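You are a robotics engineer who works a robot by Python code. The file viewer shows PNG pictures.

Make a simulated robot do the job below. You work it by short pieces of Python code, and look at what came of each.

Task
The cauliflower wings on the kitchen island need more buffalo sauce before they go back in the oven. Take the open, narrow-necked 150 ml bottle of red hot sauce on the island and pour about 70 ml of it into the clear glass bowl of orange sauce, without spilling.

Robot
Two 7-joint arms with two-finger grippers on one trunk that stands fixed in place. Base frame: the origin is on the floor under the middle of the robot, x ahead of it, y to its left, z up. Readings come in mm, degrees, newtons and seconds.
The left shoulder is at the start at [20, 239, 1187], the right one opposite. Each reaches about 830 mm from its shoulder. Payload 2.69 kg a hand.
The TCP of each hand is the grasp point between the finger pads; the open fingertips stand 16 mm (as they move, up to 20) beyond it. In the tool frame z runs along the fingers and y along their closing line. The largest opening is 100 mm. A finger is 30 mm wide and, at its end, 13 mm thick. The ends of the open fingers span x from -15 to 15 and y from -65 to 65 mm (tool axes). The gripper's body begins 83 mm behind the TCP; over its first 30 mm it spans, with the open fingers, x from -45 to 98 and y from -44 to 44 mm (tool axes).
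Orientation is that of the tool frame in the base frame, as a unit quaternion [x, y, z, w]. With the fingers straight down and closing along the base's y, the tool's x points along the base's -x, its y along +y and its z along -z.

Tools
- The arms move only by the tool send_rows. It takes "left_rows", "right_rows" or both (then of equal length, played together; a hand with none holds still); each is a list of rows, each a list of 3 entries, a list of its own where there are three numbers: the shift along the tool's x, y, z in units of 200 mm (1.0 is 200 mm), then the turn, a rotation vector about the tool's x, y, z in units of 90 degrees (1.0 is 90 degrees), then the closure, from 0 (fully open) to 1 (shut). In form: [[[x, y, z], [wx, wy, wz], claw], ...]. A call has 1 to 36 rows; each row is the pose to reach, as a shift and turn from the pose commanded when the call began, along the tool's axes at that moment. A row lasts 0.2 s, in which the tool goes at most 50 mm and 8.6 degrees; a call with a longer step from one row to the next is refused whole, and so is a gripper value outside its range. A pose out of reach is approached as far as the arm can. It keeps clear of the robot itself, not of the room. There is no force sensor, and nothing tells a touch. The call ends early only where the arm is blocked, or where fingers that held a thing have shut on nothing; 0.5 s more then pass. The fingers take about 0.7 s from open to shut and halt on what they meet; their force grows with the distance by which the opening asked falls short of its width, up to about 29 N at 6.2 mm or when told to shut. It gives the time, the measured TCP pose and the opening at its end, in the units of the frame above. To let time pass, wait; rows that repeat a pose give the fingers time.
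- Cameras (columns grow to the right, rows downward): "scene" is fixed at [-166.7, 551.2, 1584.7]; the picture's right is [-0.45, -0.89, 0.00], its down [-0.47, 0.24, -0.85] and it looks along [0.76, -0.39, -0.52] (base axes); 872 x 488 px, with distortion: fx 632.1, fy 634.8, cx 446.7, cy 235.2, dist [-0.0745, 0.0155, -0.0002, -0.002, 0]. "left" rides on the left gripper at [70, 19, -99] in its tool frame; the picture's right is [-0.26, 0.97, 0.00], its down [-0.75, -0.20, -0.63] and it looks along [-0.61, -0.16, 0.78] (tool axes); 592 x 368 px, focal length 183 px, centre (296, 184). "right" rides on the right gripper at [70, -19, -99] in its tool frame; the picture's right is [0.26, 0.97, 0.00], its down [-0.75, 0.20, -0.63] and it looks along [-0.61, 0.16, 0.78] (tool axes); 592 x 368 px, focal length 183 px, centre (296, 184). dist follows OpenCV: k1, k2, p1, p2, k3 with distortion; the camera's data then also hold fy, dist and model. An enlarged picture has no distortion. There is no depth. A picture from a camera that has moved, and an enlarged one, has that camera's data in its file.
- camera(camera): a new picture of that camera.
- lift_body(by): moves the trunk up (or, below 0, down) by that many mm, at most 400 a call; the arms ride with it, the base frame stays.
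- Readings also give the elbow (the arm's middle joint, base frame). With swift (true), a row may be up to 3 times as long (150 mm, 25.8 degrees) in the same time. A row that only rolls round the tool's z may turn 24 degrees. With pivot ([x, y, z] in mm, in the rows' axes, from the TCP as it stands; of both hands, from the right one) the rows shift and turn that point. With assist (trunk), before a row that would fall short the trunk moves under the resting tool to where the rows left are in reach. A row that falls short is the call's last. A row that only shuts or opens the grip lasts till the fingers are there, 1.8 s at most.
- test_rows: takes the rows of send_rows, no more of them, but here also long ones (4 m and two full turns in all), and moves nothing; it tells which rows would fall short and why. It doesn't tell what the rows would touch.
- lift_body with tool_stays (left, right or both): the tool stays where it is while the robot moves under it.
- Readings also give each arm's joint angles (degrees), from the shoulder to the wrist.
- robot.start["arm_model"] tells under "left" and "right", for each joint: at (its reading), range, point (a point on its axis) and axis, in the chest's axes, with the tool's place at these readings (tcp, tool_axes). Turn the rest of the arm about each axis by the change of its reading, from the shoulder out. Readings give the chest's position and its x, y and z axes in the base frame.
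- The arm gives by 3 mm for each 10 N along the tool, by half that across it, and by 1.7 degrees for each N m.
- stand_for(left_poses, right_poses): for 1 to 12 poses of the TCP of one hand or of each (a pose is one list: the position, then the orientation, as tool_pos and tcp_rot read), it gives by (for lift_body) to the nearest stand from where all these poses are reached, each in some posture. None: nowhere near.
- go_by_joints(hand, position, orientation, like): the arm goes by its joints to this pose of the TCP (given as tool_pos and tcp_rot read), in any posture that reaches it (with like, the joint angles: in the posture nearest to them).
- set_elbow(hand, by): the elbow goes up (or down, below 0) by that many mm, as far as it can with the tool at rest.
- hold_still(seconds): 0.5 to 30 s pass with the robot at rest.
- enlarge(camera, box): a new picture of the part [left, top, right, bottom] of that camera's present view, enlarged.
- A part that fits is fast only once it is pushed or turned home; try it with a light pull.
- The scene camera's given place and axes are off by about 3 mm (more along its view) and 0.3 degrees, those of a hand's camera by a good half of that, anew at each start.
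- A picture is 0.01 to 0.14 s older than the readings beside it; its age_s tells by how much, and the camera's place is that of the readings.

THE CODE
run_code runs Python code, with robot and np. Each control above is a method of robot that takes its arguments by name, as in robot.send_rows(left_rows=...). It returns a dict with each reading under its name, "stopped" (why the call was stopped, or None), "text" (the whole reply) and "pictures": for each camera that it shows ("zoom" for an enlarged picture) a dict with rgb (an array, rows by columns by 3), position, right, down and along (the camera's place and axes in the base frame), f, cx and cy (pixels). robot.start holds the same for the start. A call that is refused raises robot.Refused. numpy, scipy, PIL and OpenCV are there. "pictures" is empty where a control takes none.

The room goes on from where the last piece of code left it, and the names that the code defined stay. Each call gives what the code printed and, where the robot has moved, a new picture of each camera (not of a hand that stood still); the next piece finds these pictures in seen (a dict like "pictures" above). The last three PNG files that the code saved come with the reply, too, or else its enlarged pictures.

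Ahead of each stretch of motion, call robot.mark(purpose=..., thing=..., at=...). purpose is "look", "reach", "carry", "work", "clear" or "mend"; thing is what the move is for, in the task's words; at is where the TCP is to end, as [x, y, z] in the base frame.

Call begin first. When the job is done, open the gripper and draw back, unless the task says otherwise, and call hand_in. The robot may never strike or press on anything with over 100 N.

Request:
begin()

```text
The code runs in /workdir/runs/start0.
time_s: 0.0
left_tool_pos: [289.4, 399.4, 1241.6]
left_tcp_rot: [0.001, 1.0, -0.002, -0.006]
left_width: 100.3
left_joint angles: [171.9, -16.5, -49.1, 111.8, 17.8, -76.0, -53.4]
left_elbow: [81.2, 168.8, 1499.5]
right_tool_pos: [298.4, 21.0, 1227.7]
right_tcp_rot: [0.0, 1.0, -0.002, 0.0]
right_width: 100.1
right_joint angles: [132.9, 11.7, 92.0, 100.5, 132.3, 92.4, -89.5]
right_elbow: [255.7, -277.6, 1409.6]
trunk travel left (down, up): [-414.0, 276.0]
chest position: [21.0, 0.9, 1185.4]
chest axes: [[0.9999, -0.0005, -0.0172], [0.0005, 1.0, 0.0], [0.0172, 0.0, 0.9999]]
at 0 s; pictures: scene, right, left
```

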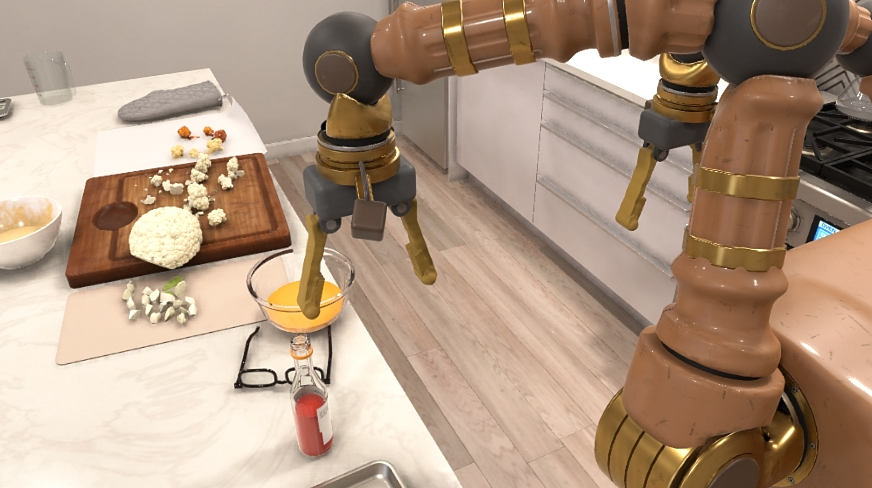

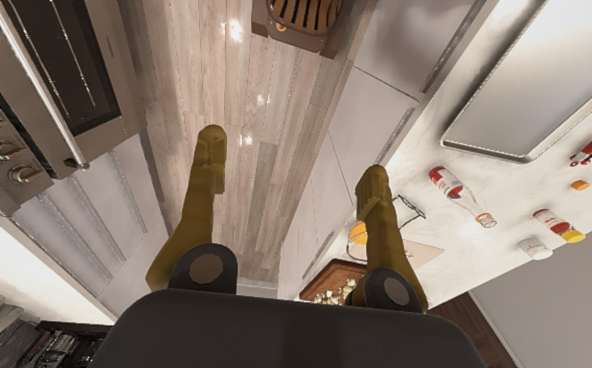

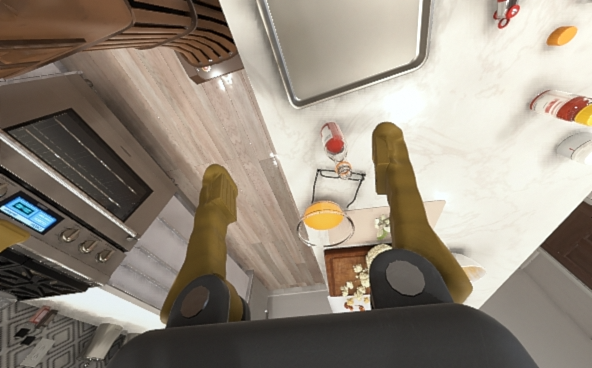

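```python
import numpy as np, json
from PIL import Image
s=robot.start
for k,v in s.items():
    if k!='pictures': print(k, v)
for k,p in s['pictures'].items():
    print(k,{a:(b if a!='rgb' else b.shape) for a,b in p.items()})
r=robot.enlarge(camera='scene',box=[240,315,390,470])
z1=r['pictures']['zoom']; print({a:(b if a!='rgb' else b.shape) for a,b in z1.items()})
r=robot.enlarge(camera='scene',box=[225,230,385,350])
z2=r['pictures']['zoom']; print({a:(b if a!='rgb' else b.shape) for a,b in z2.items()})
```

```text
stopped None
text time_s: 0.0
left_tool_pos: [289.4, 399.4, 1241.6]
left_tcp_rot: [0.001, 1.0, -0.002, -0.006]
left_width: 100.3
left_joint angles: [171.9, -16.5, -49.1, 111.8, 17.8, -76.0, -53.4]
left_elbow: [81.2, 168.8, 1499.5]
right_tool_pos: [298.4, 21.0, 1227.7]
right_tcp_rot: [0.0, 1.0, -0.002, 0.0]
right_width: 100.1
right_joint angles: [132.9, 11.7, 92.0, 100.5, 132.3, 92.4, -89.5]
right_elbow: [255.7, -277.6, 1409.6]
trunk travel left (down, up): [-414.0, 276.0]
chest position: [21.0, 0.9, 1185.4]
chest axes: [[0.9999, -0.0005, -0.0172], [0.0005, 1.0, 0.0], [0.0172, 0.0, 0.9999]]
time_s 0.0
left_tool_pos [289.4, 399.4, 1241.6]
left_tcp_rot [0.001, 1.0, -0.002, -0.006]
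left_width 100.3
left_joint angles [171.9, -16.5, -49.1, 111.8, 17.8, -76.0, -53.4]
left_elbow [81.2, 168.8, 1499.5]
right_tool_pos [298.4, 21.0, 1227.7]
right_tcp_rot [0.0, 1.0, -0.002, 0.0]
right_width 100.1
right_joint angles [132.9, 11.7, 92.0, 100.5, 132.3, 92.4, -89.5]
right_elbow [255.7, -277.6, 1409.6]
trunk travel left (down, up) [-414.0, 276.0]
chest position [21.0, 0.9, 1185.4]
chest axes [[0.9999, -0.0005, -0.0172], [0.0005, 1.0, 0.0], [0.0172, 0.0, 0.9999]]
arm_model {'left': {'at': [171.92, -16.5, -49.06, 111.8, 17.76, -76.05, -53.41], 'range': [[-66.0, 170.0], [-23.0, 147.0], [-147.0, 147.0], [2.0, 144.0], [-164.0, 164.0], [-115.0, 115.0], [-172.0, 172.0]], 'point': [[-0.4, 169.8, 0.4], [-0.4, 238.8, 0.4], [11.0, 211.3, 92.5], [57.8, 168.6, 311.1], [124.1, 242.8, 316.7], [242.4, 400.3, 270.0], [243.6, 400.1, 215.0]], 'axis': [[0.0, -1.0, 0.0], [-0.9923, 0.0, 0.1236], [-0.1185, 0.2841, -0.9514], [-0.7266, 0.6282, 0.2781], [-0.5843, -0.778, 0.2308], [0.8022, -0.5967, 0.0196], [-0.022, 0.0032, 0.9998]], 'slides': [False, False, False, False, False, False, False], 'tcp': [246.9, 399.6, 65.0], 'tool_axes': [[-0.9998, 0.0008, -0.022], [0.0009, 1.0, -0.0031], [0.022, -0.0032, -0.9998]]}, 'right': {'at': [132.9, 11.66, 91.99, 100.48, 132.32, 92.41, -89.49], 'range': [[-66.0, 170.0], [-23.0, 147.0], [-147.0, 147.0], [2.0, 144.0], [-164.0, 164.0], [-115.0, 115.0], [-172.0, 172.0]], 'point': [[-0.4, -169.8, 0.4], [-0.4, -238.8, 0.4], [67.9, -258.4, 66.1], [230.7, -275.1, 224.2], [251.1, -180.5, 248.5], [249.3, 21.7, 256.4], [251.2, 21.5, 201.4]], 'axis': [[0.0, -1.0, 0.0], [0.6933, 0.0, -0.7207], [0.7058, -0.2022, 0.6789], [-0.6979, -0.034, 0.7154], [-0.0088, 0.9992, 0.0388], [-0.9994, -0.0075, -0.0342], [0.0342, -0.003, -0.9994]], 'slides': [False, False, False, False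, False, False, False], 'tcp': [256.3, 21.1, 51.5], 'tool_axes': [[-0.9994, 0.0013, -0.0342], [0.0014, 1.0, -0.0029], [0.0342, -0.003, -0.9994]]}}
scene {'position': array([-166.7,  551.2, 1584.7]), 'right': array([-0.4523, -0.8919,  0.    ]), 'down': array([-0.4657,  0.2362, -0.8528]), 'along': array([ 0.7606, -0.3857, -0.5222]), 'f': 632.1, 'cx': 446.7, 'cy': 235.2, 'fy': 634.8, 'dist': array([-0.0745,  0.0155, -0.0002, -0.002 ,  0.    ]), 'model': 'radial', 'age_s': 0.019, 'rgb': (488, 872, 3)}
right {'position': array([ 229.9,    2.1, 1327.7]), 'right': array([-0.2543,  0.9671, -0.0038]), 'down': array([0.7515, 0.2001, 0.6286]), 'along': array([ 0.6087,  0.1569, -0.7777]), 'f': 183.4, 'cx': 296.0, 'cy': 184.0, 'age_s': 0.038, 'rgb': (368, 592, 3)}
left {'position': array([ 220.5,  418.9, 1342.3]), 'right': array([ 0.2583,  0.966 , -0.0068]), 'down': array([ 0.7584, -0.1984,  0.6208]), 'along': array([ 0.5984, -0.1656, -0.7839]), 'f': 183.4, 'cx': 296.0, 'cy': 184.0, 'age_s': 0.017, 'rgb': (368, 592, 3)}
{'position': array([-166.7,  551.2, 1584.7]), 'right': array([-0.4523, -0.8919,  0.    ]), 'down': array([-0.4657,  0.2362, -0.8528]), 'along': array([ 0.7606, -0.3857, -0.5222]), 'f': 1947.1, 'cx': 846.4, 'cy': -245.1, 'age_s': 0.019, 'rgb': (487, 872, 3)}
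{'position': array([-166.7,  551.2, 1584.7]), 'right': array([-0.4523, -0.8919,  0.    ]), 'down': array([-0.4657,  0.2362, -0.8528]), 'along': array([ 0.7606, -0.3857, -0.5222]), 'f': 2551.7, 'cx': 1012.2, 'cy': 20.8, 'age_s': 0.019, 'rgb': (487, 872, 3)}
at 0 s; pictures: 002_zoom.png, 003_zoom.png
```

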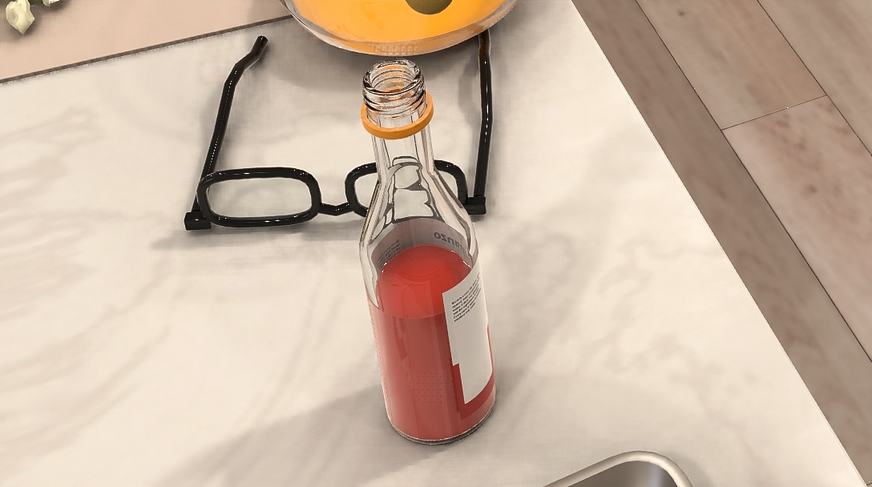

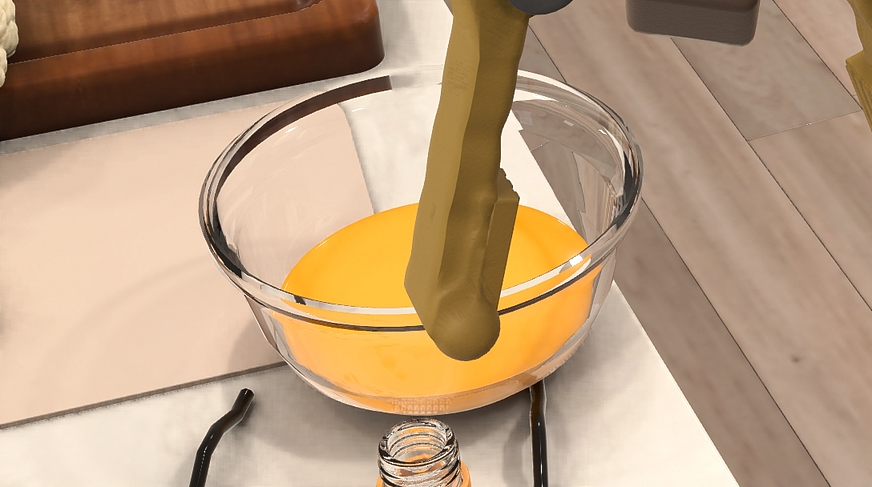

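```python
r=robot.enlarge(camera='left',box=[300,110,390,190]); zl=r['pictures']['zoom']; print({a:(b if a!='rgb' else b.shape) for a,b in zl.items()})
r=robot.enlarge(camera='right',box=[415,155,515,240]); zr=r['pictures']['zoom']; print({a:(b if a!='rgb' else b.shape) for a,b in zr.items()})
r=robot.enlarge(camera='left',box=[285,185,375,260]); zl2=r['pictures']['zoom']; print({a:(b if a!='rgb' else b.shape) for a,b in zl2.items()})
```

```text
{'position': array([ 220.5,  418.9, 1342.3]), 'right': array([ 0.2583,  0.966 , -0.0068]), 'down': array([ 0.7584, -0.1984,  0.6208]), 'along': array([ 0.5984, -0.1656, -0.7839]), 'f': 843.9, 'cx': 70.6, 'cy': 340.4, 'age_s': 0.017, 'rgb': (368, 592, 3)}
{'position': array([ 229.9,    2.1, 1327.7]), 'right': array([-0.2543,  0.9671, -0.0038]), 'down': array([0.7515, 0.2001, 0.6286]), 'along': array([ 0.6087,  0.1569, -0.7777]), 'f': 794.2, 'cx': -435.7, 'cy': 125.6, 'age_s': 0.038, 'rgb': (368, 592, 3)}
{'position': array([ 220.5,  418.9, 1342.3]), 'right': array([ 0.2583,  0.966 , -0.0068]), 'down': array([ 0.7584, -0.1984,  0.6208]), 'along': array([ 0.5984, -0.1656, -0.7839]), 'f': 900.1, 'cx': 129.2, 'cy': -4.9, 'age_s': 0.017, 'rgb': (368, 592, 3)}
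at 0 s; pictures: 004_zoom.png, 005_zoom.png, 006_zoom.png
```

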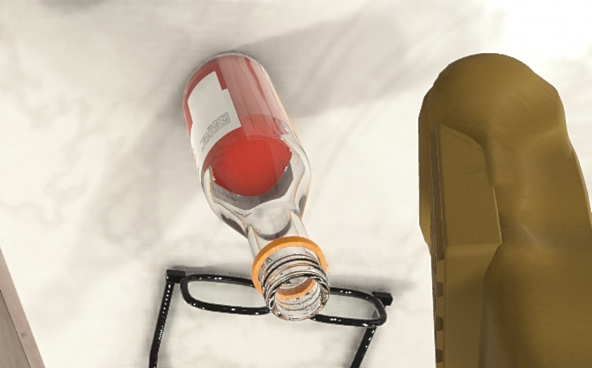

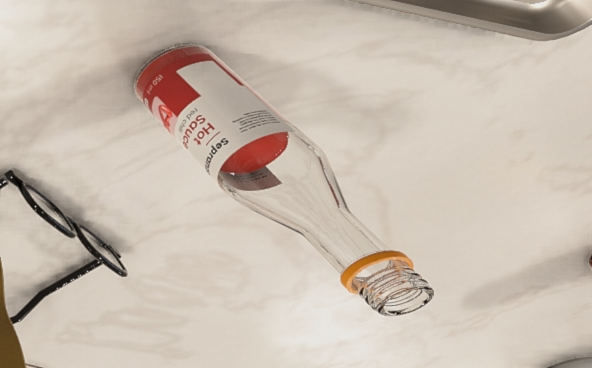

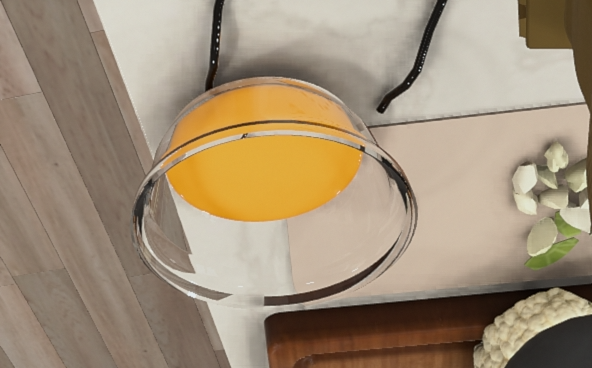

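```python
import cv2
from scipy.spatial.transform import Rotation as Rot
from scipy.optimize import least_squares
def ray(p,u,v):
    if 'dist' in p:
        K=np.array([[p['f'],0,p['cx']],[0,p['fy'],p['cy']],[0,0,1]])
        x,y=cv2.undistortPoints(np.array([[[u,v]]],float),K,np.array(p['dist'])).ravel()
    else:
        x=(u-p['cx'])/p['f'];y=(v-p['cy'])/p['f']
    d=x*p['right']+y*p['down']+p['along']
    return np.array(p['position'],float),d/np.linalg.norm(d)
def proj(p,X):
    X=np.atleast_2d(X)-p['position']
    x=X@p['right']/(X@p['along']); y=X@p['down']/(X@p['along'])
    if 'dist' in p:
        k1,k2,p1,p2,k3=p['dist'];r2=x*x+y*y;g=1+k1*r2+k2*r2**2+k3*r2**3
        xd=x*g+2*p1*x*y+p2*(r2+2*x*x); yd=y*g+p1*(r2+2*y*y)+2*p2*x*y
        return np.c_[xd*p['f']+p['cx'],yd*p['fy']+p['cy']]
    return np.c_[x*p['f']+p['cx'],y*p['f']+p['cy']]
def tri(*obs):
    A=np.zeros((3,3));b=np.zeros(3);L=[]
    for p,u,v in obs:
        o,d=ray(p,u,v);M=np.eye(3)-np.outer(d,d);A+=M;b+=M@o;L.append((M,o))
    X=np.linalg.solve(A,b)
    return X.round(1),[round(float(np.linalg.norm(M@(X-o))),1) for M,o in L]
def onz(p,u,v,z):
    o,d=ray(p,u,v);return o+d*(z-o[2])/d[2]
np.set_printoptions(suppress=True,precision=2,linewidth=150)
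print('mouth',tri((z1,393,78),(zl,297,299),(zr,407,301)))
print('glass hinge L',tri((z1,190,217),(zl,388,298)))
print('glass hinge R',tri((z1,482,203),(zl,170,274),(zr,12,174)))
print('ear L',tri((z1,263,40),(zl2,381,110)))
print('liq',tri((z1,425,282),(zl,252,163)))
```

```text
mouth (array([ 413.7,  449.5, 1094.1]), [1.7, 1.5, 0.7])
glass hinge L (array([550.4, 524. , 934.8]), [2.2, 2.2])
glass hinge R (array([513.8, 399.3, 917.3]), [3.5, 2.8, 1.4])
ear L (array([670.7, 465.8, 929.1]), [1.0, 1.0])
liq (array([408.5, 450.5, 993.6]), [0.4, 0.4])
at 0 s; pictures: none, as the robot has not moved
```

```python
def zoom(cam,box):
    z=robot.enlarge(camera=cam,box=box)['pictures']['zoom']; return z
za=zoom('scene',[240,325,385,406]); zb=zoom('scene',[240,385,385,466])
zr2=zoom('right',[420,162,518,230])
for z in (za,zb,zr2): print(z['f'],z['cx'],z['cy'])
```

```text
3728.7 1234.4 -528.3
3677.9 1226.3 -872.0
992.8 -640.2 119.1
at 0 s; pictures: 007_zoom.png, 008_zoom.png, 009_zoom.png
```

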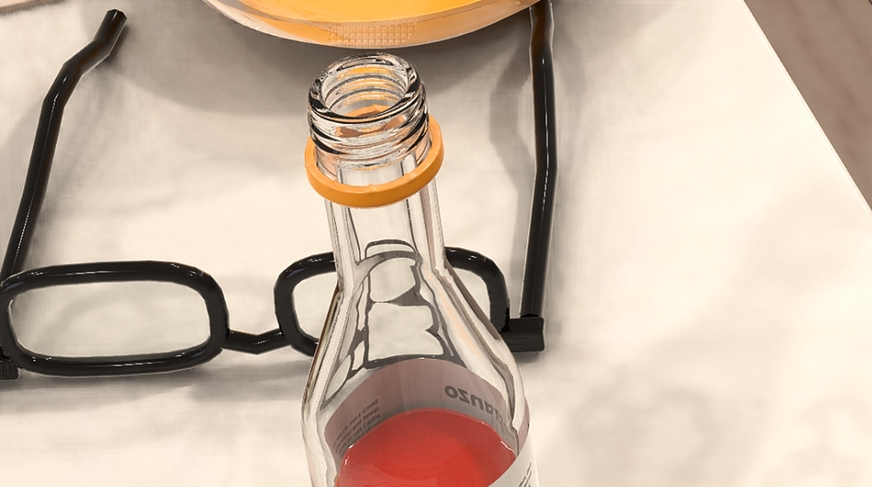

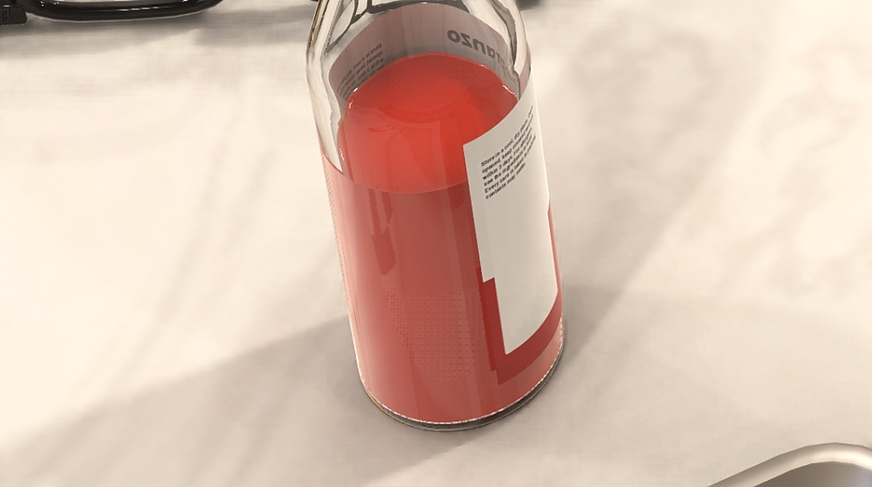

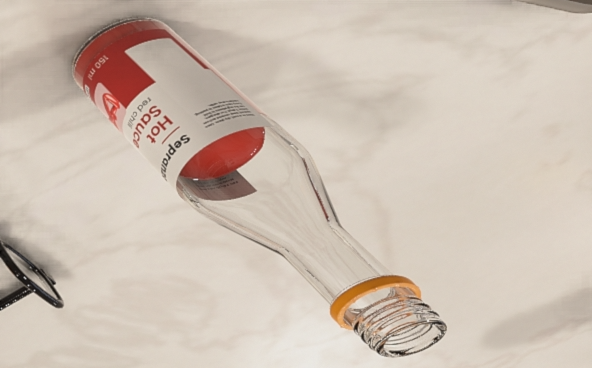

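```python
def rz(p,u,v,c):
    o,d=ray(p,u,v); t=((np.array(c)-o[:2])@d[:2])/(d[:2]@d[:2]); X=o+t*d
    n=np.array([-d[1],d[0]]);n/=np.linalg.norm(n)
    return round(float((X[:2]-c)@n),1), round(float(X[2]),1)
c0=np.array([412,450.])
for nm,p,pts in [('za',za,[(309,100),(424,85),(305,165),(443,145),(326,210),(436,185),(338,285),(446,265),(303,400),(520,375),(310,470),(535,460)]),
 ('zb',zb,[(307,60),(525,40),(322,160),(541,140),(340,270),(554,240),(358,370),(565,325)]),
 ('zr2',zr2,[(73,75),(165,22),(120,130),(215,70),(178,195),(270,118),(310,160),(283,255),(342,228),(330,303),(390,275)]),
 ('zl',zl,[(182,100),(265,72),(192,150),(288,115),(203,195),(308,160)])]:
    print(nm,[rz(p,u,v,c0) for u,v in pts])
def circfit(obs,x0,fixz=None):
    def f(q):
        res=[]
        for p,pts in obs:
            for u,v in pts:
                X=onz(p,u,v,q[2] if fixz is None else fixz); res.append(np.hypot(X[0]-q[0],X[1]-q[1])-q[3])
        return res
    s=least_squares(f,x0); return s.x.round(1),np.std(s.fun).round(2)
print('bottom',circfit([(zb,[(361,383),(380,412),(410,428),(450,432),(490,423),(530,399),(555,370),(565,335)]),(zr2,[(71,68),(78,48),(97,30),(120,19),(145,16),(162,21)]),(zl,[(182,95),(190,72),(205,59),(228,52),(250,58),(265,73)])],[412,450,915,24]))
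print('top',circfit([(za,[(310,95),(322,70),(345,56),(372,52),(400,58),(419,78),(412,103),(385,118),(355,122),(325,115)]),(zr2,[(378,351),(395,357),(420,352),(440,338),(446,325)]),(zl,[(270,300),(280,317),(298,321),(317,313),(327,297)])],[412,450,1094,12]))
print('liq',circfit([(zb,[(340,135),(350,100),(380,70),(420,54),(460,55),(495,72),(515,97),(460,185),(420,193),(380,190),(350,175)]),(zl,[(212,170),(222,187),(248,196),(275,187),(290,165),(288,148)]),(zr2,[(195,178),(220,176),(245,163),(261,147),(265,132)])],[412,450,994,22]))
```

```text
za [(10.3, 1098.3), (-11.8, 1096.6), (13.2, 1082.2), (-13.7, 1080.5), (10.7, 1069.6), (-11.2, 1070.4), (10.8, 1049.3), (-10.8, 1048.8), (21.5, 1020.8), (-22.5, 1015.1), (22.6, 1001.0), (-23.1, 990.0)]
zb [(22.2, 1016.4), (-22.6, 1008.9), (22.8, 987.0), (-23.0, 978.7), (23.2, 953.2), (-22.9, 947.4), (23.3, 920.9), (-22.7, 919.8)]
zr2 [(-24.1, 907.8), (20.9, 912.0), (-25.5, 951.8), (19.8, 951.0), (-26.1, 997.5), (20.0, 987.0), (18.2, 1013.2), (-13.1, 1043.7), (8.1, 1044.8), (-13.1, 1069.3), (7.6, 1069.5)]
zl [(-22.6, 897.8), (23.1, 905.7), (-23.6, 959.1), (24.3, 962.4), (-23.5, 1004.6), (23.8, 1008.7)]
bottom (array([413.9, 448.7, 915.2,  24.3]), np.float64(2.19))
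top (array([ 415.3,  448.9, 1094.5,    9.9]), np.float64(1.72))
liq (array([414.2, 449.8, 987. ,  18.5]), np.float64(1.7))
at 0 s; pictures: none, as the robot has not moved
```

```python
print('rim',circfit([(z2,[(198,210),(210,165),(250,122),(310,88),(390,68),(540,75),(600,105),(635,145),(644,185),(625,240),(570,290),(520,313),(400,331),(330,326),(260,300),(215,258)]),(zl2,[(132,225),(142,180),(180,145),(240,123),(300,123),(360,140),(405,175),(418,215),(400,258),(350,292),(280,305),(220,303),(160,278)])],[660,370,990,80]))
print('liq',circfit([(z2,[(282,290),(300,260),(340,230),(380,212),(418,204),(520,205),(560,220),(587,243)]),(zl2,[(167,180),(185,203),(220,218),(260,221),(300,215),(340,195),(358,170),(362,152)])],[660,370,950,60]))
# top-down maps
def topdown(p,z=915,xr=(0,1000),yr=(100,1000),sc=1):
    xs=np.arange(xr[1],xr[0],-1/sc); ys=np.arange(yr[1],yr[0],-1/sc)
    X,Y=np.meshgrid(xs,ys,indexing='ij'); P=np.c_[X.ravel(),Y.ravel(),np.full(X.size,z)]
    uv=proj(p,P).astype(np.float32); uv[(P-p['position'])@p['along']<10]=-1
    im=cv2.remap(p['rgb'],uv[:,0].reshape(X.shape),uv[:,1].reshape(X.shape),cv2.INTER_CUBIC).copy()
    for x in range(xr[0],xr[1],100):
        cv2.line(im,(0,int((xr[1]-x)*sc)),(im.shape[1],int((xr[1]-x)*sc)),(0,0,255),1); cv2.putText(im,str(x),(2,int((xr[1]-x)*sc)-2),0,0.4,(0,0,255))
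    for y in range(yr[0],yr[1],100):
        cv2.line(im,(int((yr[1]-y)*sc),0),(int((yr[1]-y)*sc),im.shape[0]),(0,0,255),1); cv2.putText(im,str(y),(int((yr[1]-y)*sc)-28,12),0,0.4,(0,0,255))
    return im
P0=robot.start['pictures']
Image.fromarray(topdown(P0['left'])).save('td_left.png')
Image.fromarray(topdown(P0['scene'])).save('td_scene.png')
```

```text
rim (array([ 674.8,  384.9, 1001.1,   88.9]), np.float64(3.39))
liq (array([674.6, 384.7, 950.4,  64.2]), np.float64(1.01))
at 0 s; pictures: td_left.png, td_scene.png
```

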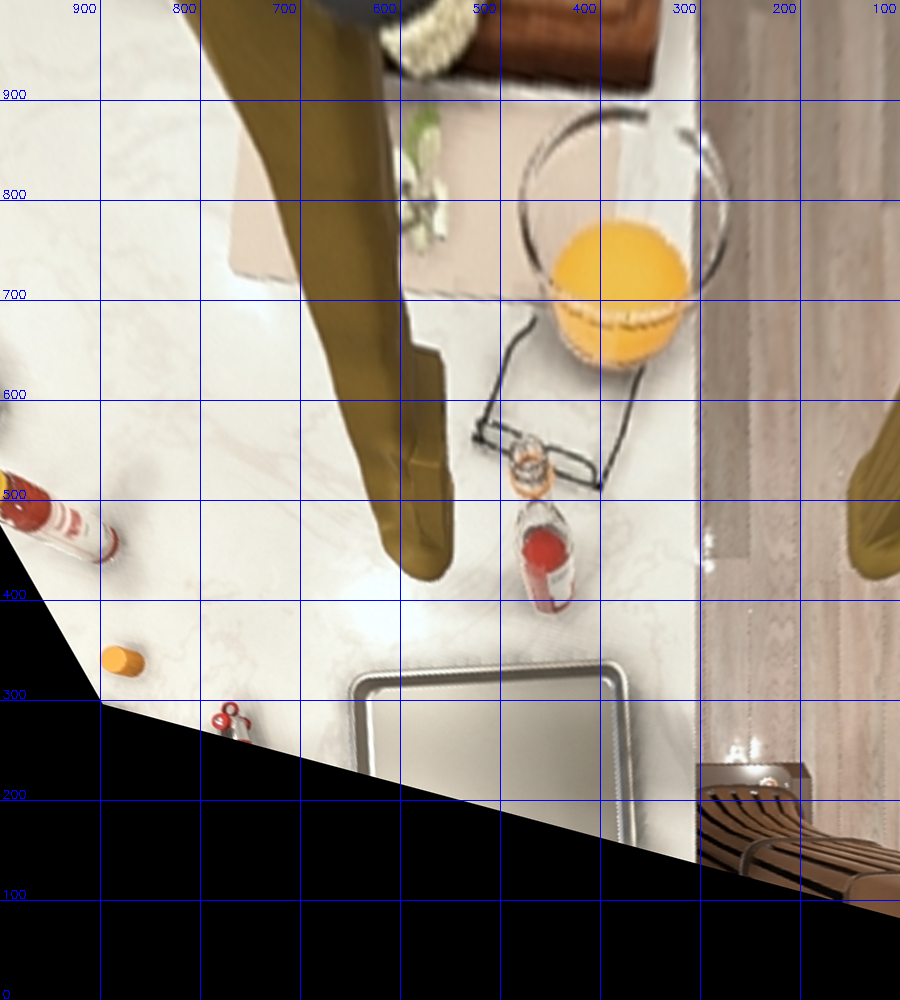

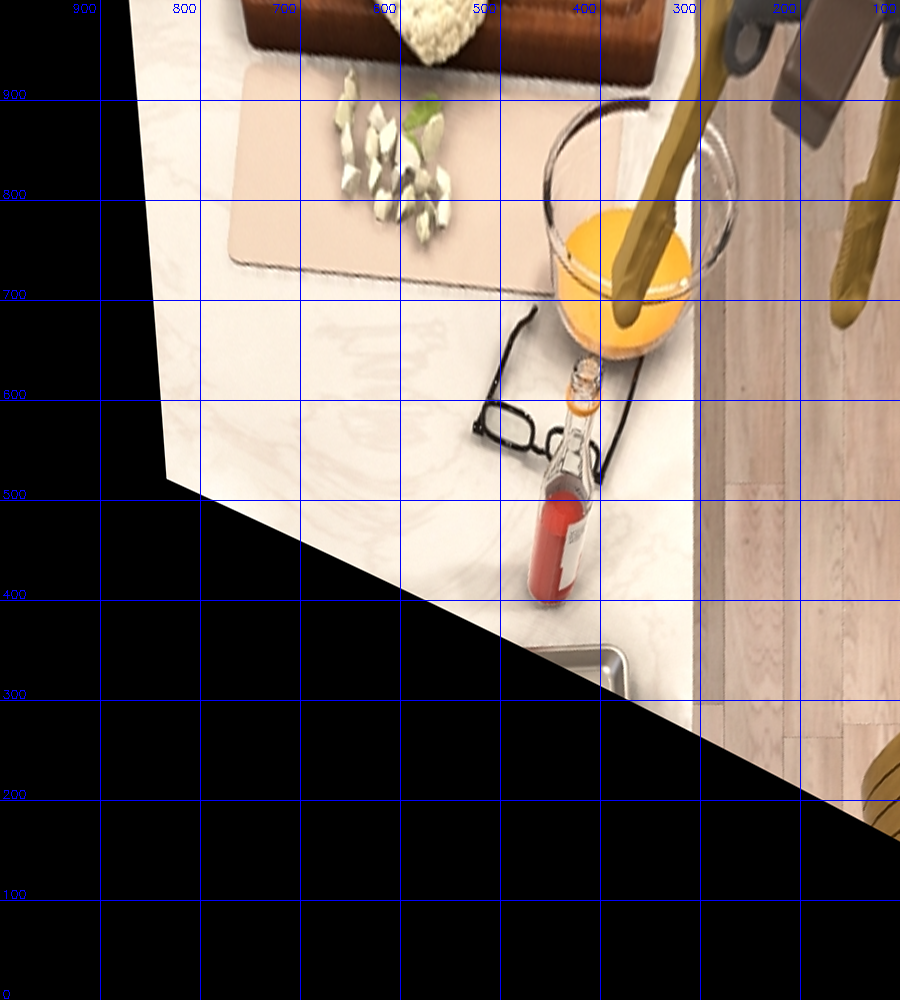

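```python
S=robot.start
R0=Rot.from_quat(S['left_tcp_rot']); p0=np.array(S['left_tool_pos'])
print('tips',proj(P0['scene'],[p0+R0.apply([0,57,16]),p0+R0.apply([0,-57,16]),p0+R0.apply([0,0,-205])]))
Rr=Rot.from_quat(S['right_tcp_rot']); pr=np.array(S['right_tool_pos'])
print('tips r',proj(P0['scene'],[pr+Rr.apply([0,57,16])]))
zh=zoom('scene',[270,0,470,330])
zr3=zoom('right',[330,200,420,270])
print(robot.camera(camera='left')['text'])
```

```text
tips [[312.47 314.55]
 [426.26 281.09]
 [351.23  62.19]]
tips r [[628.3  226.49]]
taken
at 0 s; pictures: 010_zoom.png, 011_zoom.png
```

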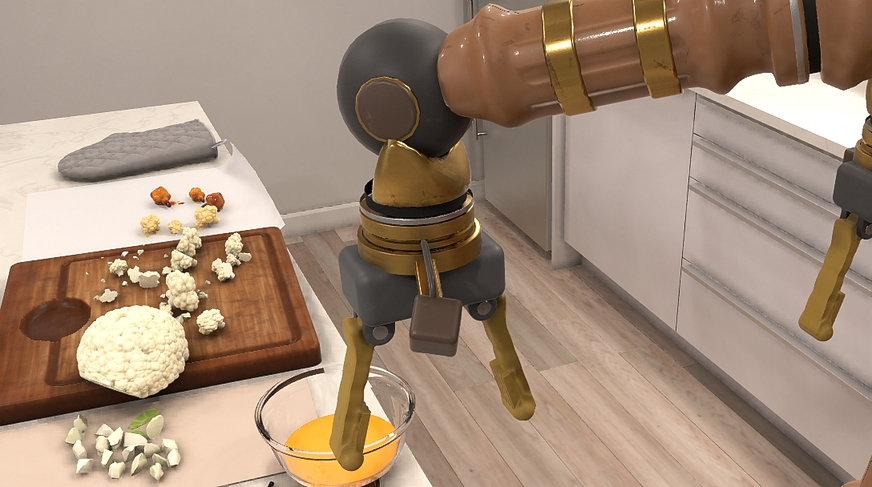

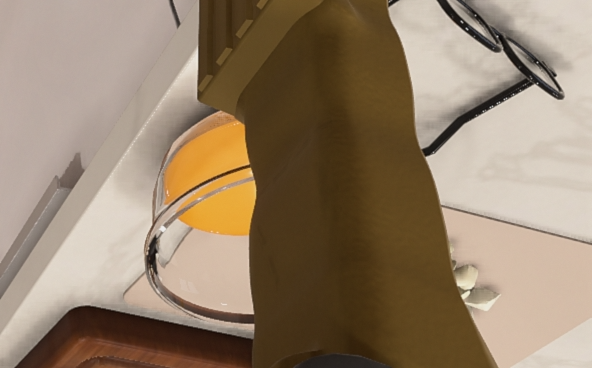

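```python
from scipy.spatial.transform import Slerp
def ori(psi,phi):
    a,b=np.radians([psi,phi]); z=np.array([np.cos(b)*np.cos(a),np.cos(b)*np.sin(a),-np.sin(b)]); y=np.array([-np.sin(a),np.cos(a),0]); x=np.cross(y,z)
    return Rot.from_matrix(np.c_[x,y,z])
def tilt(beta,th):
    b=np.radians(beta); return Rot.from_rotvec(np.radians(th)*np.array([-np.sin(b),np.cos(b),0]))
cmd=[p0.copy(),R0]
def mkrows(poses,claw,base=None):
    pc,Rc=base or cmd; rows=[]
    for i,(p,R) in enumerate(poses):
        c=claw[i] if hasattr(claw,'__len__') else claw
        rows.append([(Rc.inv().apply(p-pc)/200).tolist(),(np.degrees((Rc.inv()*R).as_rotvec())/90).tolist(),float(c)])
    return rows
B=np.array([413.5,449.5]); ZG=985
for psi,beta in [(35,105),(20,100),(10,90)]:
    Rg=ori(psi,40); pg=np.r_[B,ZG]
    poses=[(pg-80*Rg.apply([0,0,1]),Rg),(pg,Rg),(pg+[0,0,100],Rg)]
    for th,zm in [(30,1170),(65,1070),(80,1050),(100,1040)]:
        T=tilt(beta,th); m=np.array([680,365,zm]); poses.append((m-T.apply([0,0,110]),T*Rg))
    r=robot.test_rows(left_rows=mkrows(poses,0)); print(psi,beta,r['text'])
print(tri((P0['scene'],385,461),(P0['left'],297,107),(P0['right'],442,143)))
```

```text
35 105 left hand would fall short: row 1, 2 (row 1: joint 4 at its end (1 is at the shoulder); short by 51.0 mm and 15.0 degrees; another posture of the arm reaches the last pose; with assist the robot looks for a place from which the rows are in reach)
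20 100 left hand would fall short: row 1 (row 1: joint 4 at its end (1 is at the shoulder); short by 41.0 mm and 11.0 degrees; another posture of the arm reaches the last pose; with assist the robot looks for a place from which the rows are in reach)
10 90 every row is in reach
(array([333.4, 385.2, 930.3]), [3.5, 3.7, 1.9])
at 0 s; pictures: scene
```

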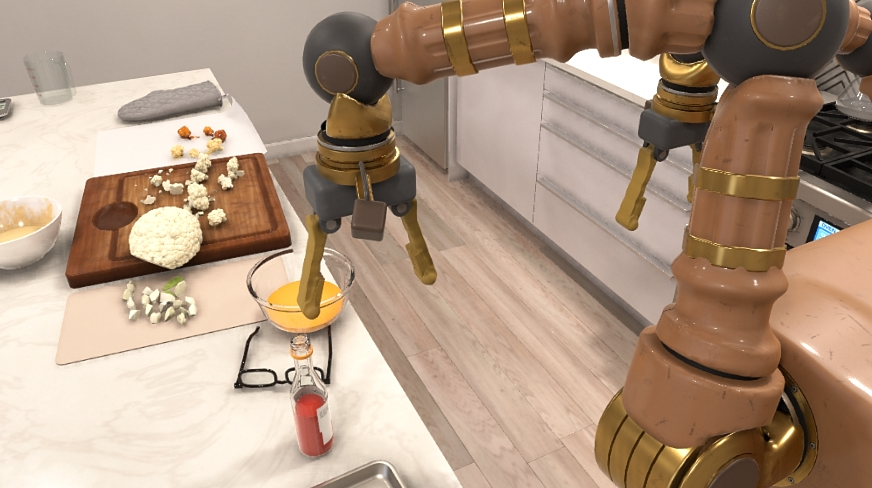

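```python
AM=S['arm_model']['left']; CH=np.array(S['chest position']); CA=np.array(S['chest axes']).T
def fk(q,ch=None):
    R=np.eye(3);t=np.zeros(3);pts=[]
    for i in range(7):
        p=np.array(AM['point'][i]);a=np.array(AM['axis'][i]);pts.append(R@p+t)
        Ri=Rot.from_rotvec(a*np.radians(q[i]-AM['at'][i])).as_matrix()
        t=t+R@(p-Ri@p);R=R@Ri
    ch=CH if ch is None else ch
    return ch+CA@(R@np.array(AM['tcp'])+t),Rot.from_matrix(CA@R@np.array(AM['tool_axes']).T),[ch+CA@p for p in pts]
q0=np.array(AM['at'])
for j4 in (2,30,60,90,111.8,130,140,144):
    q=q0.copy();q[3]=j4;_,_,pts=fk(q);print(j4,np.linalg.norm(pts[5]-pts[1]).round())
lo,hi=np.array(AM['range']).T
def ik(p,R,qs,ch=None):
    def f(q):
        a,b,_=fk(q,ch);return np.r_[a-p,np.degrees((R.inv()*b).as_rotvec())*4,(q-qs)*0.05]
    s=least_squares(f,np.clip(qs,lo+.01,hi-.01),bounds=(lo,hi));return s.x,np.linalg.norm(s.fun[:6])
for psi in (35,20,10,0,-10):
    Rg=ori(psi,40)
    print(psi,[np.linalg.norm(np.r_[B,ZG]-(205+d)*Rg.apply([0,0,1])-[40,239,1183]).round() for d in (0,50,80,120)])
```

```text
2 621.0
30 614.0
60 567.0
90 481.0
111.8 397.0
130 316.0
140 269.0
144 249.0
35 [np.float64(281.0), np.float64(238.0), np.float64(213.0), np.float64(183.0)]
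20 [np.float64(283.0), np.float64(241.0), np.float64(217.0), np.float64(188.0)]
10 [np.float64(293.0), np.float64(255.0), np.float64(235.0), np.float64(211.0)]
0 [np.float64(309.0), np.float64(278.0), np.float64(262.0), np.float64(245.0)]
-10 [np.float64(330.0), np.float64(306.0), np.float64(295.0), np.float64(285.0)]
at 0 s; pictures: none, as the robot has not moved
```

```python
def box(x,y,z,n=7):
    g=np.stack(np.meshgrid(np.linspace(*x,n),np.linspace(*y,n),np.linspace(*z,n)),-1).reshape(-1,3);return g
def handpts(w=100):
    h=w/2
    fing=[]
    for s in (1,-1):
        for z in np.linspace(-83,20,14):
            t=np.clip((-z-20)/63,0,1); yi=h*(1-t)+30*t; yo=(h+16)*(1-t)+58*t
            for x in (-15,0,15):
                for y in (yi,yo): fing.append([x,s*y,z])
    body=np.r_[box((-45,45),(-48,48),(-150,-83)),box((45,98),(-5,44),(-125,-83))]
    u=np.random.RandomState(0).randn(300,3);u/=np.linalg.norm(u,axis=1)[:,None]
    return np.array(fing),np.r_[body,u*50+[0,0,-205]]
ZC=915
prof=np.array([[0,23.1],[95,23.1],[105,21.5],[134,10.8],[163,10.8],[164,13.5],[168,13.5],[169,11.5],[180,11]])
def bottle_clear(P):
    h=P[:,2]-ZC; r=np.hypot(*(P[:,:2]-B).T); rb=np.interp(h,*prof.T)
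    return np.hypot(np.maximum(r-rb,0),np.maximum(h-180,0)).min()
def ease(t): return t*t*(3-2*t)
def bez(P,t):
    P=[np.array(p,float) for p in P]
    while len(P)>1: P=[a*(1-t)+b*t for a,b in zip(P,P[1:])]
    return P[0]
def steps(poses,base=None):
    a=[tuple(base or cmd)]+list(poses)
    return max(np.linalg.norm(x[0]-y[0]) for x,y in zip(a,a[1:])).round(1),max(np.degrees((x[1].inv()*y[1]).magnitude()) for x,y in zip(a,a[1:])).round(1)
PSI=4; Rg=ori(PSI,40); pg=np.r_[B,ZG]; zg=Rg.apply([0,0,1]); ppre=pg-62*zg
N=13; sl=Slerp([0,1],Rot.concatenate([R0,Rg]))
path=[(bez([p0,p0+[20,25,-70],ppre-25*zg+[0,0,35],ppre],ease(i/N)),sl(ease(i/N))) for i in range(1,N+1)]
F,Bd=handpts(); q=q0.copy()
for p,R in path:
    q,e=ik(p-[20,-1,-4.6],R,q)
    print(p.round(),bottle_clear(p+R.apply(F)).round(),bottle_clear(p+R.apply(Bd)).round(),(p+R.apply(Bd))[:,2].min().round(),q.round(),round(e,1),fk(q)[2][3].round())
print(steps(path))
print(robot.test_rows(left_rows=mkrows(path+[(pg,Rg)],0))['text'])
```

```text
[ 290.  401. 1238.] 157.0 236.0 1321.0 [170. -17. -51. 112.  20. -76. -55.] 0.0 [  94.  165. 1492.]
[ 293.  404. 1228.] 147.0 228.0 1306.0 [170. -17. -51. 114.  22. -73. -57.] 0.0 [  94.  166. 1493.]
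[ 298.  409. 1212.] 132.0 216.0 1284.0 [170. -17. -52. 117.  25. -67. -59.] 0.0 [  94.  170. 1494.]
[ 305.  415. 1191.] 113.0 198.0 1254.0 [170. -15. -52. 121.  29. -60. -63.] 0.0 [  94.  178. 1495.]
[ 314.  422. 1166.] 93.0 178.0 1219.0 [170. -13. -51. 126.  36. -52. -69.] 0.0 [  95.  192. 1498.]
[ 323.  429. 1140.] 73.0 155.0 1180.0 [170.  -8. -50. 130.  45. -42. -78.] 0.0 [  95.  215. 1500.]
[ 333.  434. 1113.] 59.0 132.0 1141.0 [170.  -3. -49. 134.  58. -34. -91.] 0.1 [  96.  247. 1501.]
[ 342.  439. 1087.] 51.0 111.0 1103.0 [ 170.    4.  -47.  137.   77.  -27. -113.] 0.1 [  96.  286. 1497.]
[ 351.  443. 1065.] 50.0 93.0 1069.0 [ 165.    7.  -48.  139.  100.  -32. -136.] 0.1 [ 124.  302. 1486.]
[ 357.  445. 1048.] 45.0 82.0 1041.0 [ 159.   10.  -49.  141.  113.  -41. -150.] 0.0 [ 153.  315. 1472.]
[ 362.  446. 1035.] 39.0 76.0 1021.0 [ 155.   12.  -48.  141.  121.  -47. -157.] 0.0 [ 170.  330. 1458.]
[ 365.  446. 1027.] 36.0 74.0 1008.0 [ 153.   14.  -48.  142.  124.  -52. -161.] 0.0 [ 180.  340. 1449.]
[ 366.  446. 1025.] 35.0 73.0 1003.0 [ 152.   15.  -48.  142.  126.  -53. -162.] 0.0 [ 183.  344. 1446.]
(np.float64(29.3), np.float64(5.9))
every row is in reach
at 0 s; pictures: scene
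```

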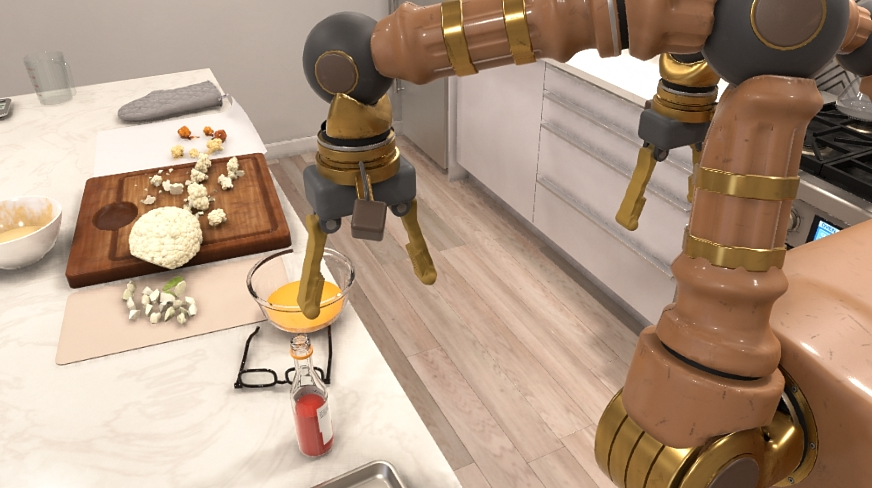

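```python
BW=np.array([675,385.]); ZR=1001; RR=90
def bowl_clear(P):
    r=np.hypot(*(P[:,:2]-BW).T); t=np.linspace(0,1,30); wr=50+(RR-50)*t**0.7; wz=ZC+(ZR-ZC)*t
    return np.hypot(r[:,None]-wr,P[:,2,None]-wz).min()
hh=np.linspace(0,180,61); aa=np.linspace(0,2*np.pi,24,endpoint=False)
BP=np.array([[np.interp(h,*prof.T)*np.cos(a),np.interp(h,*prof.T)*np.sin(a),h+ZC-ZG] for h in hh for a in aa])
Fc,_=handpts(46)
def pourpose(th,zm,alpha,beta,off=22):
    T=tilt(beta,th)*Rot.from_euler('z',beta-alpha-PSI,degrees=True)
    d=np.array([np.cos(np.radians(beta)),np.sin(np.radians(beta))])
    m=np.r_[BW-off*d,zm]; return m-T.apply([0,0,1095-ZG]),T*Rg
for alpha,beta in [(90,94),(75,100),(70,105)]:
    print(alpha,beta); PP=[]; qq=q.copy()
    for th,zm in [(30,1140),(50,1100),(65,1072),(75,1057),(85,1046),(95,1042),(100,1042)]:
        p,R=pourpose(th,zm,alpha,beta); T=R*Rg.inv(); PP.append((p,R)); qq,e=ik(p-[20,-1,-4.6],R,qq)
        w=p+R.apply([0,0,-205])
        print(th,p.round(),'clr bottle,fing,body',[bowl_clear(x).round() for x in (p+T.apply(BP),p+R.apply(Fc),p+R.apply(Bd))],'minz',(p+T.apply(BP))[:,2].min().round(),(p+R.apply(Bd))[:,2].min().round(),qq.round(),'wrist px',proj(P0['scene'],w).round())
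    print(robot.test_rows(left_rows=mkrows(path+[(pg,Rg),(pg+[0,0,60],Rg)]+PP,0))['text'])
```

```text
90 94
30 [ 680.  308. 1045.] clr bottle,fing,body [np.float64(0.0), np.float64(23.0), np.float64(33.0)] minz 973.0 1004.0 [128.   6. -16.  86. 110. -34. -88.] wrist px [[337. 235.]]
50 [ 682.  279. 1029.] clr bottle,fing,body [np.float64(9.0), np.float64(1.0), np.float64(14.0)] minz 967.0 982.0 [123.  12.  -9.  84. 113. -44. -83.] wrist px [[336. 265.]]
65 [ 683.  264. 1026.] clr bottle,fing,body [np.float64(13.0), np.float64(1.0), np.float64(7.0)] minz 975.0 976.0 [119.  17.  -4.  82. 114. -51. -79.] wrist px [[336. 286.]]
75 [ 684.  257. 1029.] clr bottle,fing,body [np.float64(14.0), np.float64(2.0), np.float64(2.0)] minz 988.0 980.0 [116.  20.  -0.  81. 114. -55. -75.] wrist px [[336. 297.]]
85 [ 684.  254. 1036.] clr bottle,fing,body [np.float64(18.0), np.float64(1.0), np.float64(1.0)] minz 1007.0 990.0 [114.  22.   3.  80. 115. -60. -70.] wrist px [[337. 306.]]
95 [ 684.  254. 1052.] clr bottle,fing,body [np.float64(28.0), np.float64(4.0), np.float64(0.0)] minz 1027.0 991.0 [113.  24.   7.  79. 115. -64. -65.] wrist px [[337. 310.]]
100 [ 684.  255. 1061.] clr bottle,fing,body [np.float64(34.0), np.float64(6.0), np.float64(1.0)] minz 1031.0 989.0 [112.  26.   8.  79. 115. -66. -63.] wrist px [[338. 311.]]
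every row is in reach
75 100
30 [ 688.  309. 1045.] clr bottle,fing,body [np.float64(0.0), np.float64(24.0), np.float64(54.0)] minz 973.0 1021.0 [ 131.   13.    2.   85.  156.   -3. -130.] wrist px [[368. 207.]]
50 [ 693.  280. 1029.] clr bottle,fing,body [np.float64(9.0), np.float64(2.0), np.float64(36.0)] minz 967.0 1008.0 [ 124.   28.   19.   84.  152.   -6. -130.] wrist px [[360. 233.]]
65 [ 696.  265. 1026.] clr bottle,fing,body [np.float64(13.0), np.float64(1.0), np.float64(21.0)] minz 975.0 1008.0 [ 114.   40.   38.   83.  145.   -6. -129.] wrist px [[354. 253.]]
75 [ 697.  259. 1029.] clr bottle,fing,body [np.float64(14.0), np.float64(0.0), np.float64(14.0)] minz 988.0 1012.0 [ 103.   47.   55.   83.  141.   -4. -129.] wrist px [[349. 265.]]
85 [ 698.  255. 1036.] clr bottle,fing,body [np.float64(18.0), np.float64(1.0), np.float64(9.0)] minz 1007.0 1007.0 [  87.   52.   77.   82.  138.   -0. -132.] wrist px [[345. 275.]]
95 [ 698.  255. 1052.] clr bottle,fing,body [np.float64(28.0), np.float64(8.0), np.float64(13.0)] minz 1027.0 1007.0 [  72.   52.  100.   81.  140.    4. -137.] wrist px [[341. 282.]]
100 [ 698.  257. 1061.] clr bottle,fing,body [np.float64(34.0), np.float64(12.0), np.float64(13.0)] minz 1031.0 1009.0 [  66.   52.  109.   81.  141.    5. -139.] wrist px [[339. 284.]]
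every row is in reach
70 105
30 [ 695.  311. 1045.] clr bottle,fing,body [np.float64(0.0), np.float64(24.0), np.float64(60.0)] minz 973.0 1027.0 [125. -13. -27.  81.  97. -19. -34.] wrist px [[379. 195.]]
50 [ 703.  282. 1029.] clr bottle,fing,body [np.float64(9.0), np.float64(2.0), np.float64(43.0)] minz 967.0 1017.0 [123.  -8. -24.  82. 116. -30. -43.] wrist px [[370. 219.]]
65 [ 706.  267. 1026.] clr bottle,fing,body [np.float64(13.0), np.float64(1.0), np.float64(27.0)] minz 975.0 1018.0 [121.  -3. -20.  82. 124. -38. -44.] wrist px [[362. 239.]]
75 [ 708.  261. 1029.] clr bottle,fing,body [np.float64(14.0), np.float64(3.0), np.float64(19.0)] minz 988.0 1019.0 [120.   0. -17.  81. 126. -44. -44.] wrist px [[357. 251.]]
85 [ 709.  258. 1036.] clr bottle,fing,body [np.float64(18.0), np.float64(6.0), np.float64(15.0)] minz 1007.0 1011.0 [119.   4. -14.  81. 128. -50. -42.] wrist px [[352. 262.]]
95 [ 709.  258. 1052.] clr bottle,fing,body [np.float64(27.0), np.float64(13.0), np.float64(16.0)] minz 1026.0 1011.0 [119.   8. -11.  81. 128. -55. -39.] wrist px [[347. 269.]]
100 [ 709.  259. 1061.] clr bottle,fing,body [np.float64(34.0), np.float64(17.0), np.float64(18.0)] minz 1031.0 1013.0 [119.   9.  -9.  81. 129. -57. -38.] wrist px [[344. 272.]]
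every row is in reach
at 0 s; pictures: scene
```

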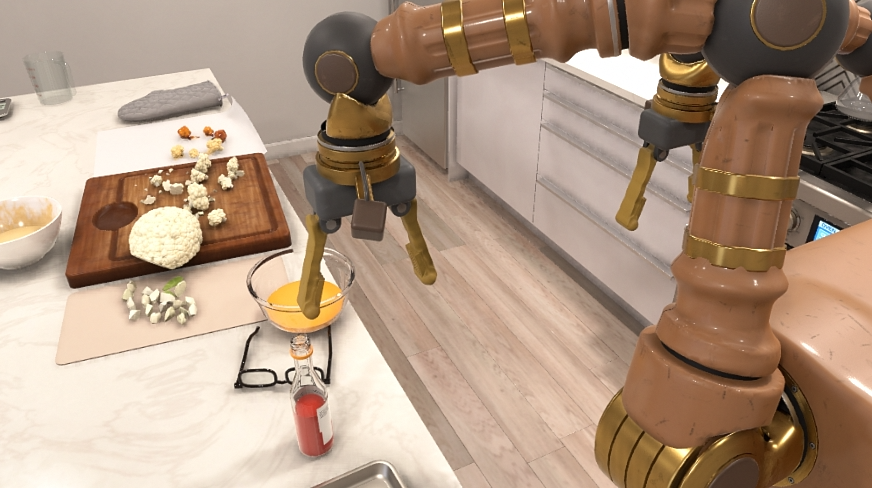

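```python
ZG=977; pg=np.r_[B,ZG]; ppre=pg-62*zg
N=12
path=[(bez([p0,p0+[20,25,-70],ppre-25*zg+[0,0,35],ppre],ease(i/N)),sl(ease(i/N))) for i in range(1,N+1)]
def go(poses,claw):
    r=robot.send_rows(left_rows=mkrows(poses,claw))
    cmd[0],cmd[1]=poses[-1][0].copy(),poses[-1][1]
    pm=np.array(r['left_tool_pos']);Rm=Rot.from_quat(r['left_tcp_rot'])
    print('t',r['time_s'],'stopped',r['stopped'],'pos',pm,'err',(pm-cmd[0]).round(1),'roterr',np.degrees((Rm*cmd[1].inv()).as_rotvec()).round(2),'w',r['left_width'],'q',r['left_joint angles'],'elbow',r['left_elbow'],'chest',r['chest position'])
    return r
t=robot.test_rows(left_rows=mkrows(path+[(pg,Rg)],0))['text'];print(t,steps(path))
if t.startswith('every'):
    robot.mark(purpose='reach',thing='bottle of red hot sauce',at=pg.tolist())
    r=go(path,0)
```

```text
every row is in reach (np.float64(33.2), np.float64(6.3))
t 3.9 stopped None pos [ 364.9  446.5 1017.4] err [-1.2  0.3  0.5] roterr [ 0.22 -0.05  0.15] w 100.3 q [148.3, 14.7, -47.2, 141.5, 127.2, -57.1, -162.8] elbow [196.4, 340.1, 1439.2] chest [21.1, 1.0, 1185.6]
at 4 s; pictures: scene, left
```

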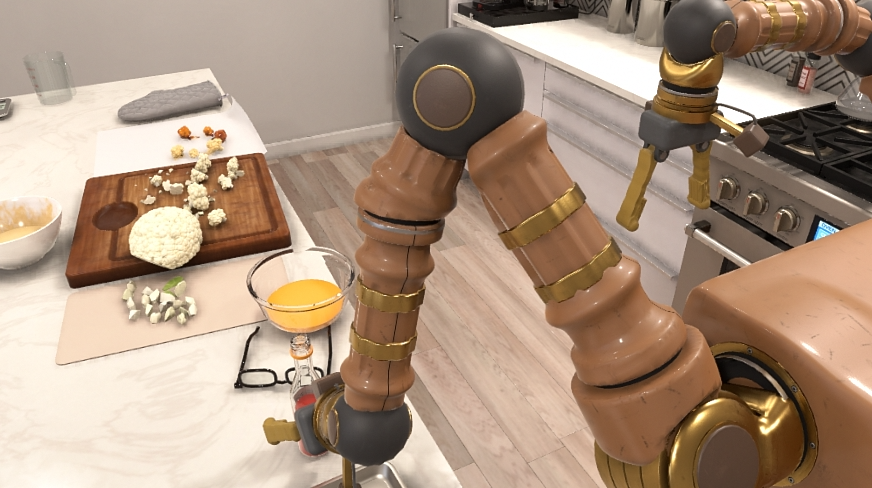

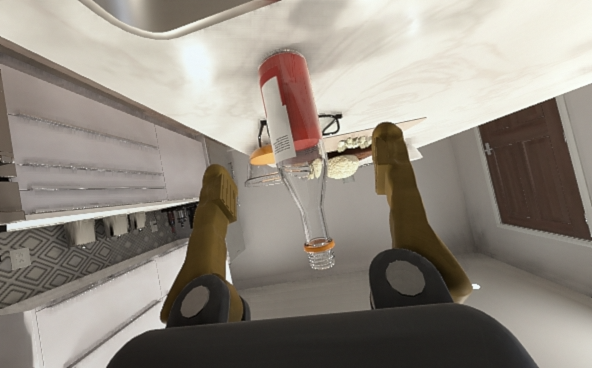

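```python
Lpre=seen['left']
h1=zoom('left',[225,40,365,165]); h2=zoom('left',[235,150,375,275])
bw0=zoom('scene',[230,243,375,338])
for z in (h1,h2,bw0): print(z['position'],z['f'],z['cx'],z['cy'])
```

```text
[ 242.6  457.  1028. ] 540.1 298.9 423.9
[ 242.6  457.  1028. ] 540.1 269.5 100.1
[-166.7  551.2 1584.7] 3224.9 1176.2 -39.9
at 4 s; pictures: 026_zoom.png, 027_zoom.png, 028_zoom.png
```

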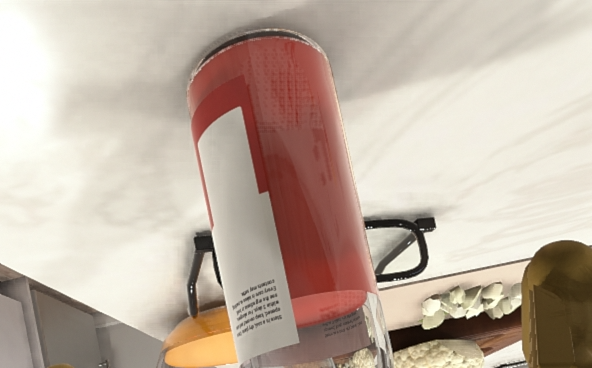

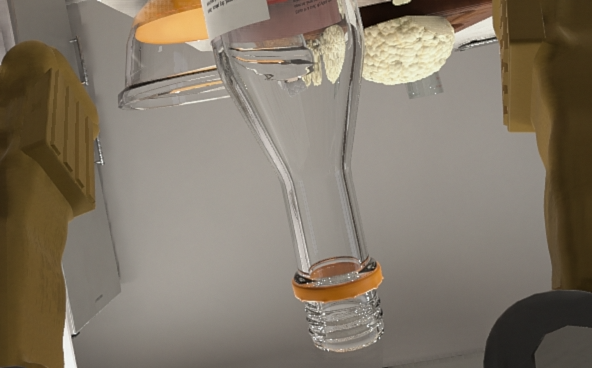

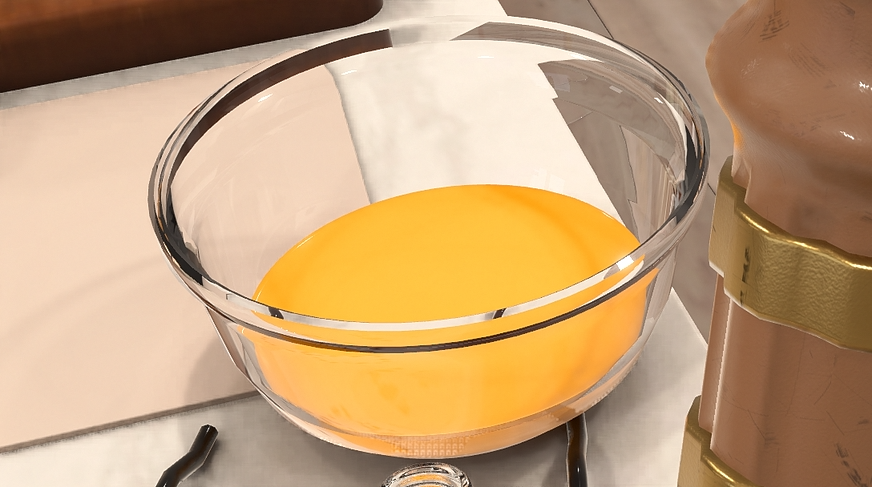

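```python
for nm,p,pts in [('h1',h1,[(188,100),(329,62),(206,205),(351,170),(224,300),(373,270)]),
 ('h2',h2,[(209,30),(358,10),(219,70),(362,50),(246,122),(358,110),(278,178),(351,165),(288,215),(359,205),(298,262),(368,255),(312,340),(381,332)])]:
    print(nm,[rz(p,u,v,B) for u,v in pts])
print('mouth',tri((za,366,87),(h2,346,340),(zr2,412,339),(zl,297,299)))
print('rim',circfit([(bw0,[(148,205),(165,140),(220,85),(300,45),(390,22),(470,15),(560,22),(640,50),(695,100),(710,150),(690,215),(630,280),(520,331),(400,352),(300,343),(220,310),(170,262)]),(h2,[(120,97),(130,110),(180,107),(230,97)])],[675,385,1000,88]))
print(rz(h2,118,103,BW),rz(h2,134,35,BW),rz(h2,128,60,BW),rz(h2,125,88,BW))
h3=zoom('left',[240,140,300,195]); h4=zoom('left',[275,125,345,190]); h5=zoom('left',[285,215,355,275])
```

```text
h1 [(-22.6, 913.5), (24.0, 912.4), (-23.5, 948.2), (23.8, 947.6), (-23.8, 979.2), (24.1, 980.0)]
h2 [(-22.7, 996.8), (24.4, 1000.4), (-22.1, 1009.8), (23.1, 1012.8), (-17.0, 1027.4), (18.2, 1030.7), (-10.6, 1046.7), (12.6, 1047.1), (-9.9, 1058.7), (12.5, 1059.7), (-9.7, 1073.6), (12.1, 1075.4), (-10.3, 1098.0), (11.2, 1099.3)]
mouth (array([ 412. ,  449. , 1096.9]), [1.3, 2.6, 3.3, 1.9])
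rim (array([678.3, 382.7, 998.5,  92.9]), np.float64(12.38))
(-86.1, 992.7) (-64.4, 941.8) (-72.6, 960.8) (-78.8, 982.1)
at 4 s; pictures: 029_zoom.png, 030_zoom.png, 031_zoom.png
```

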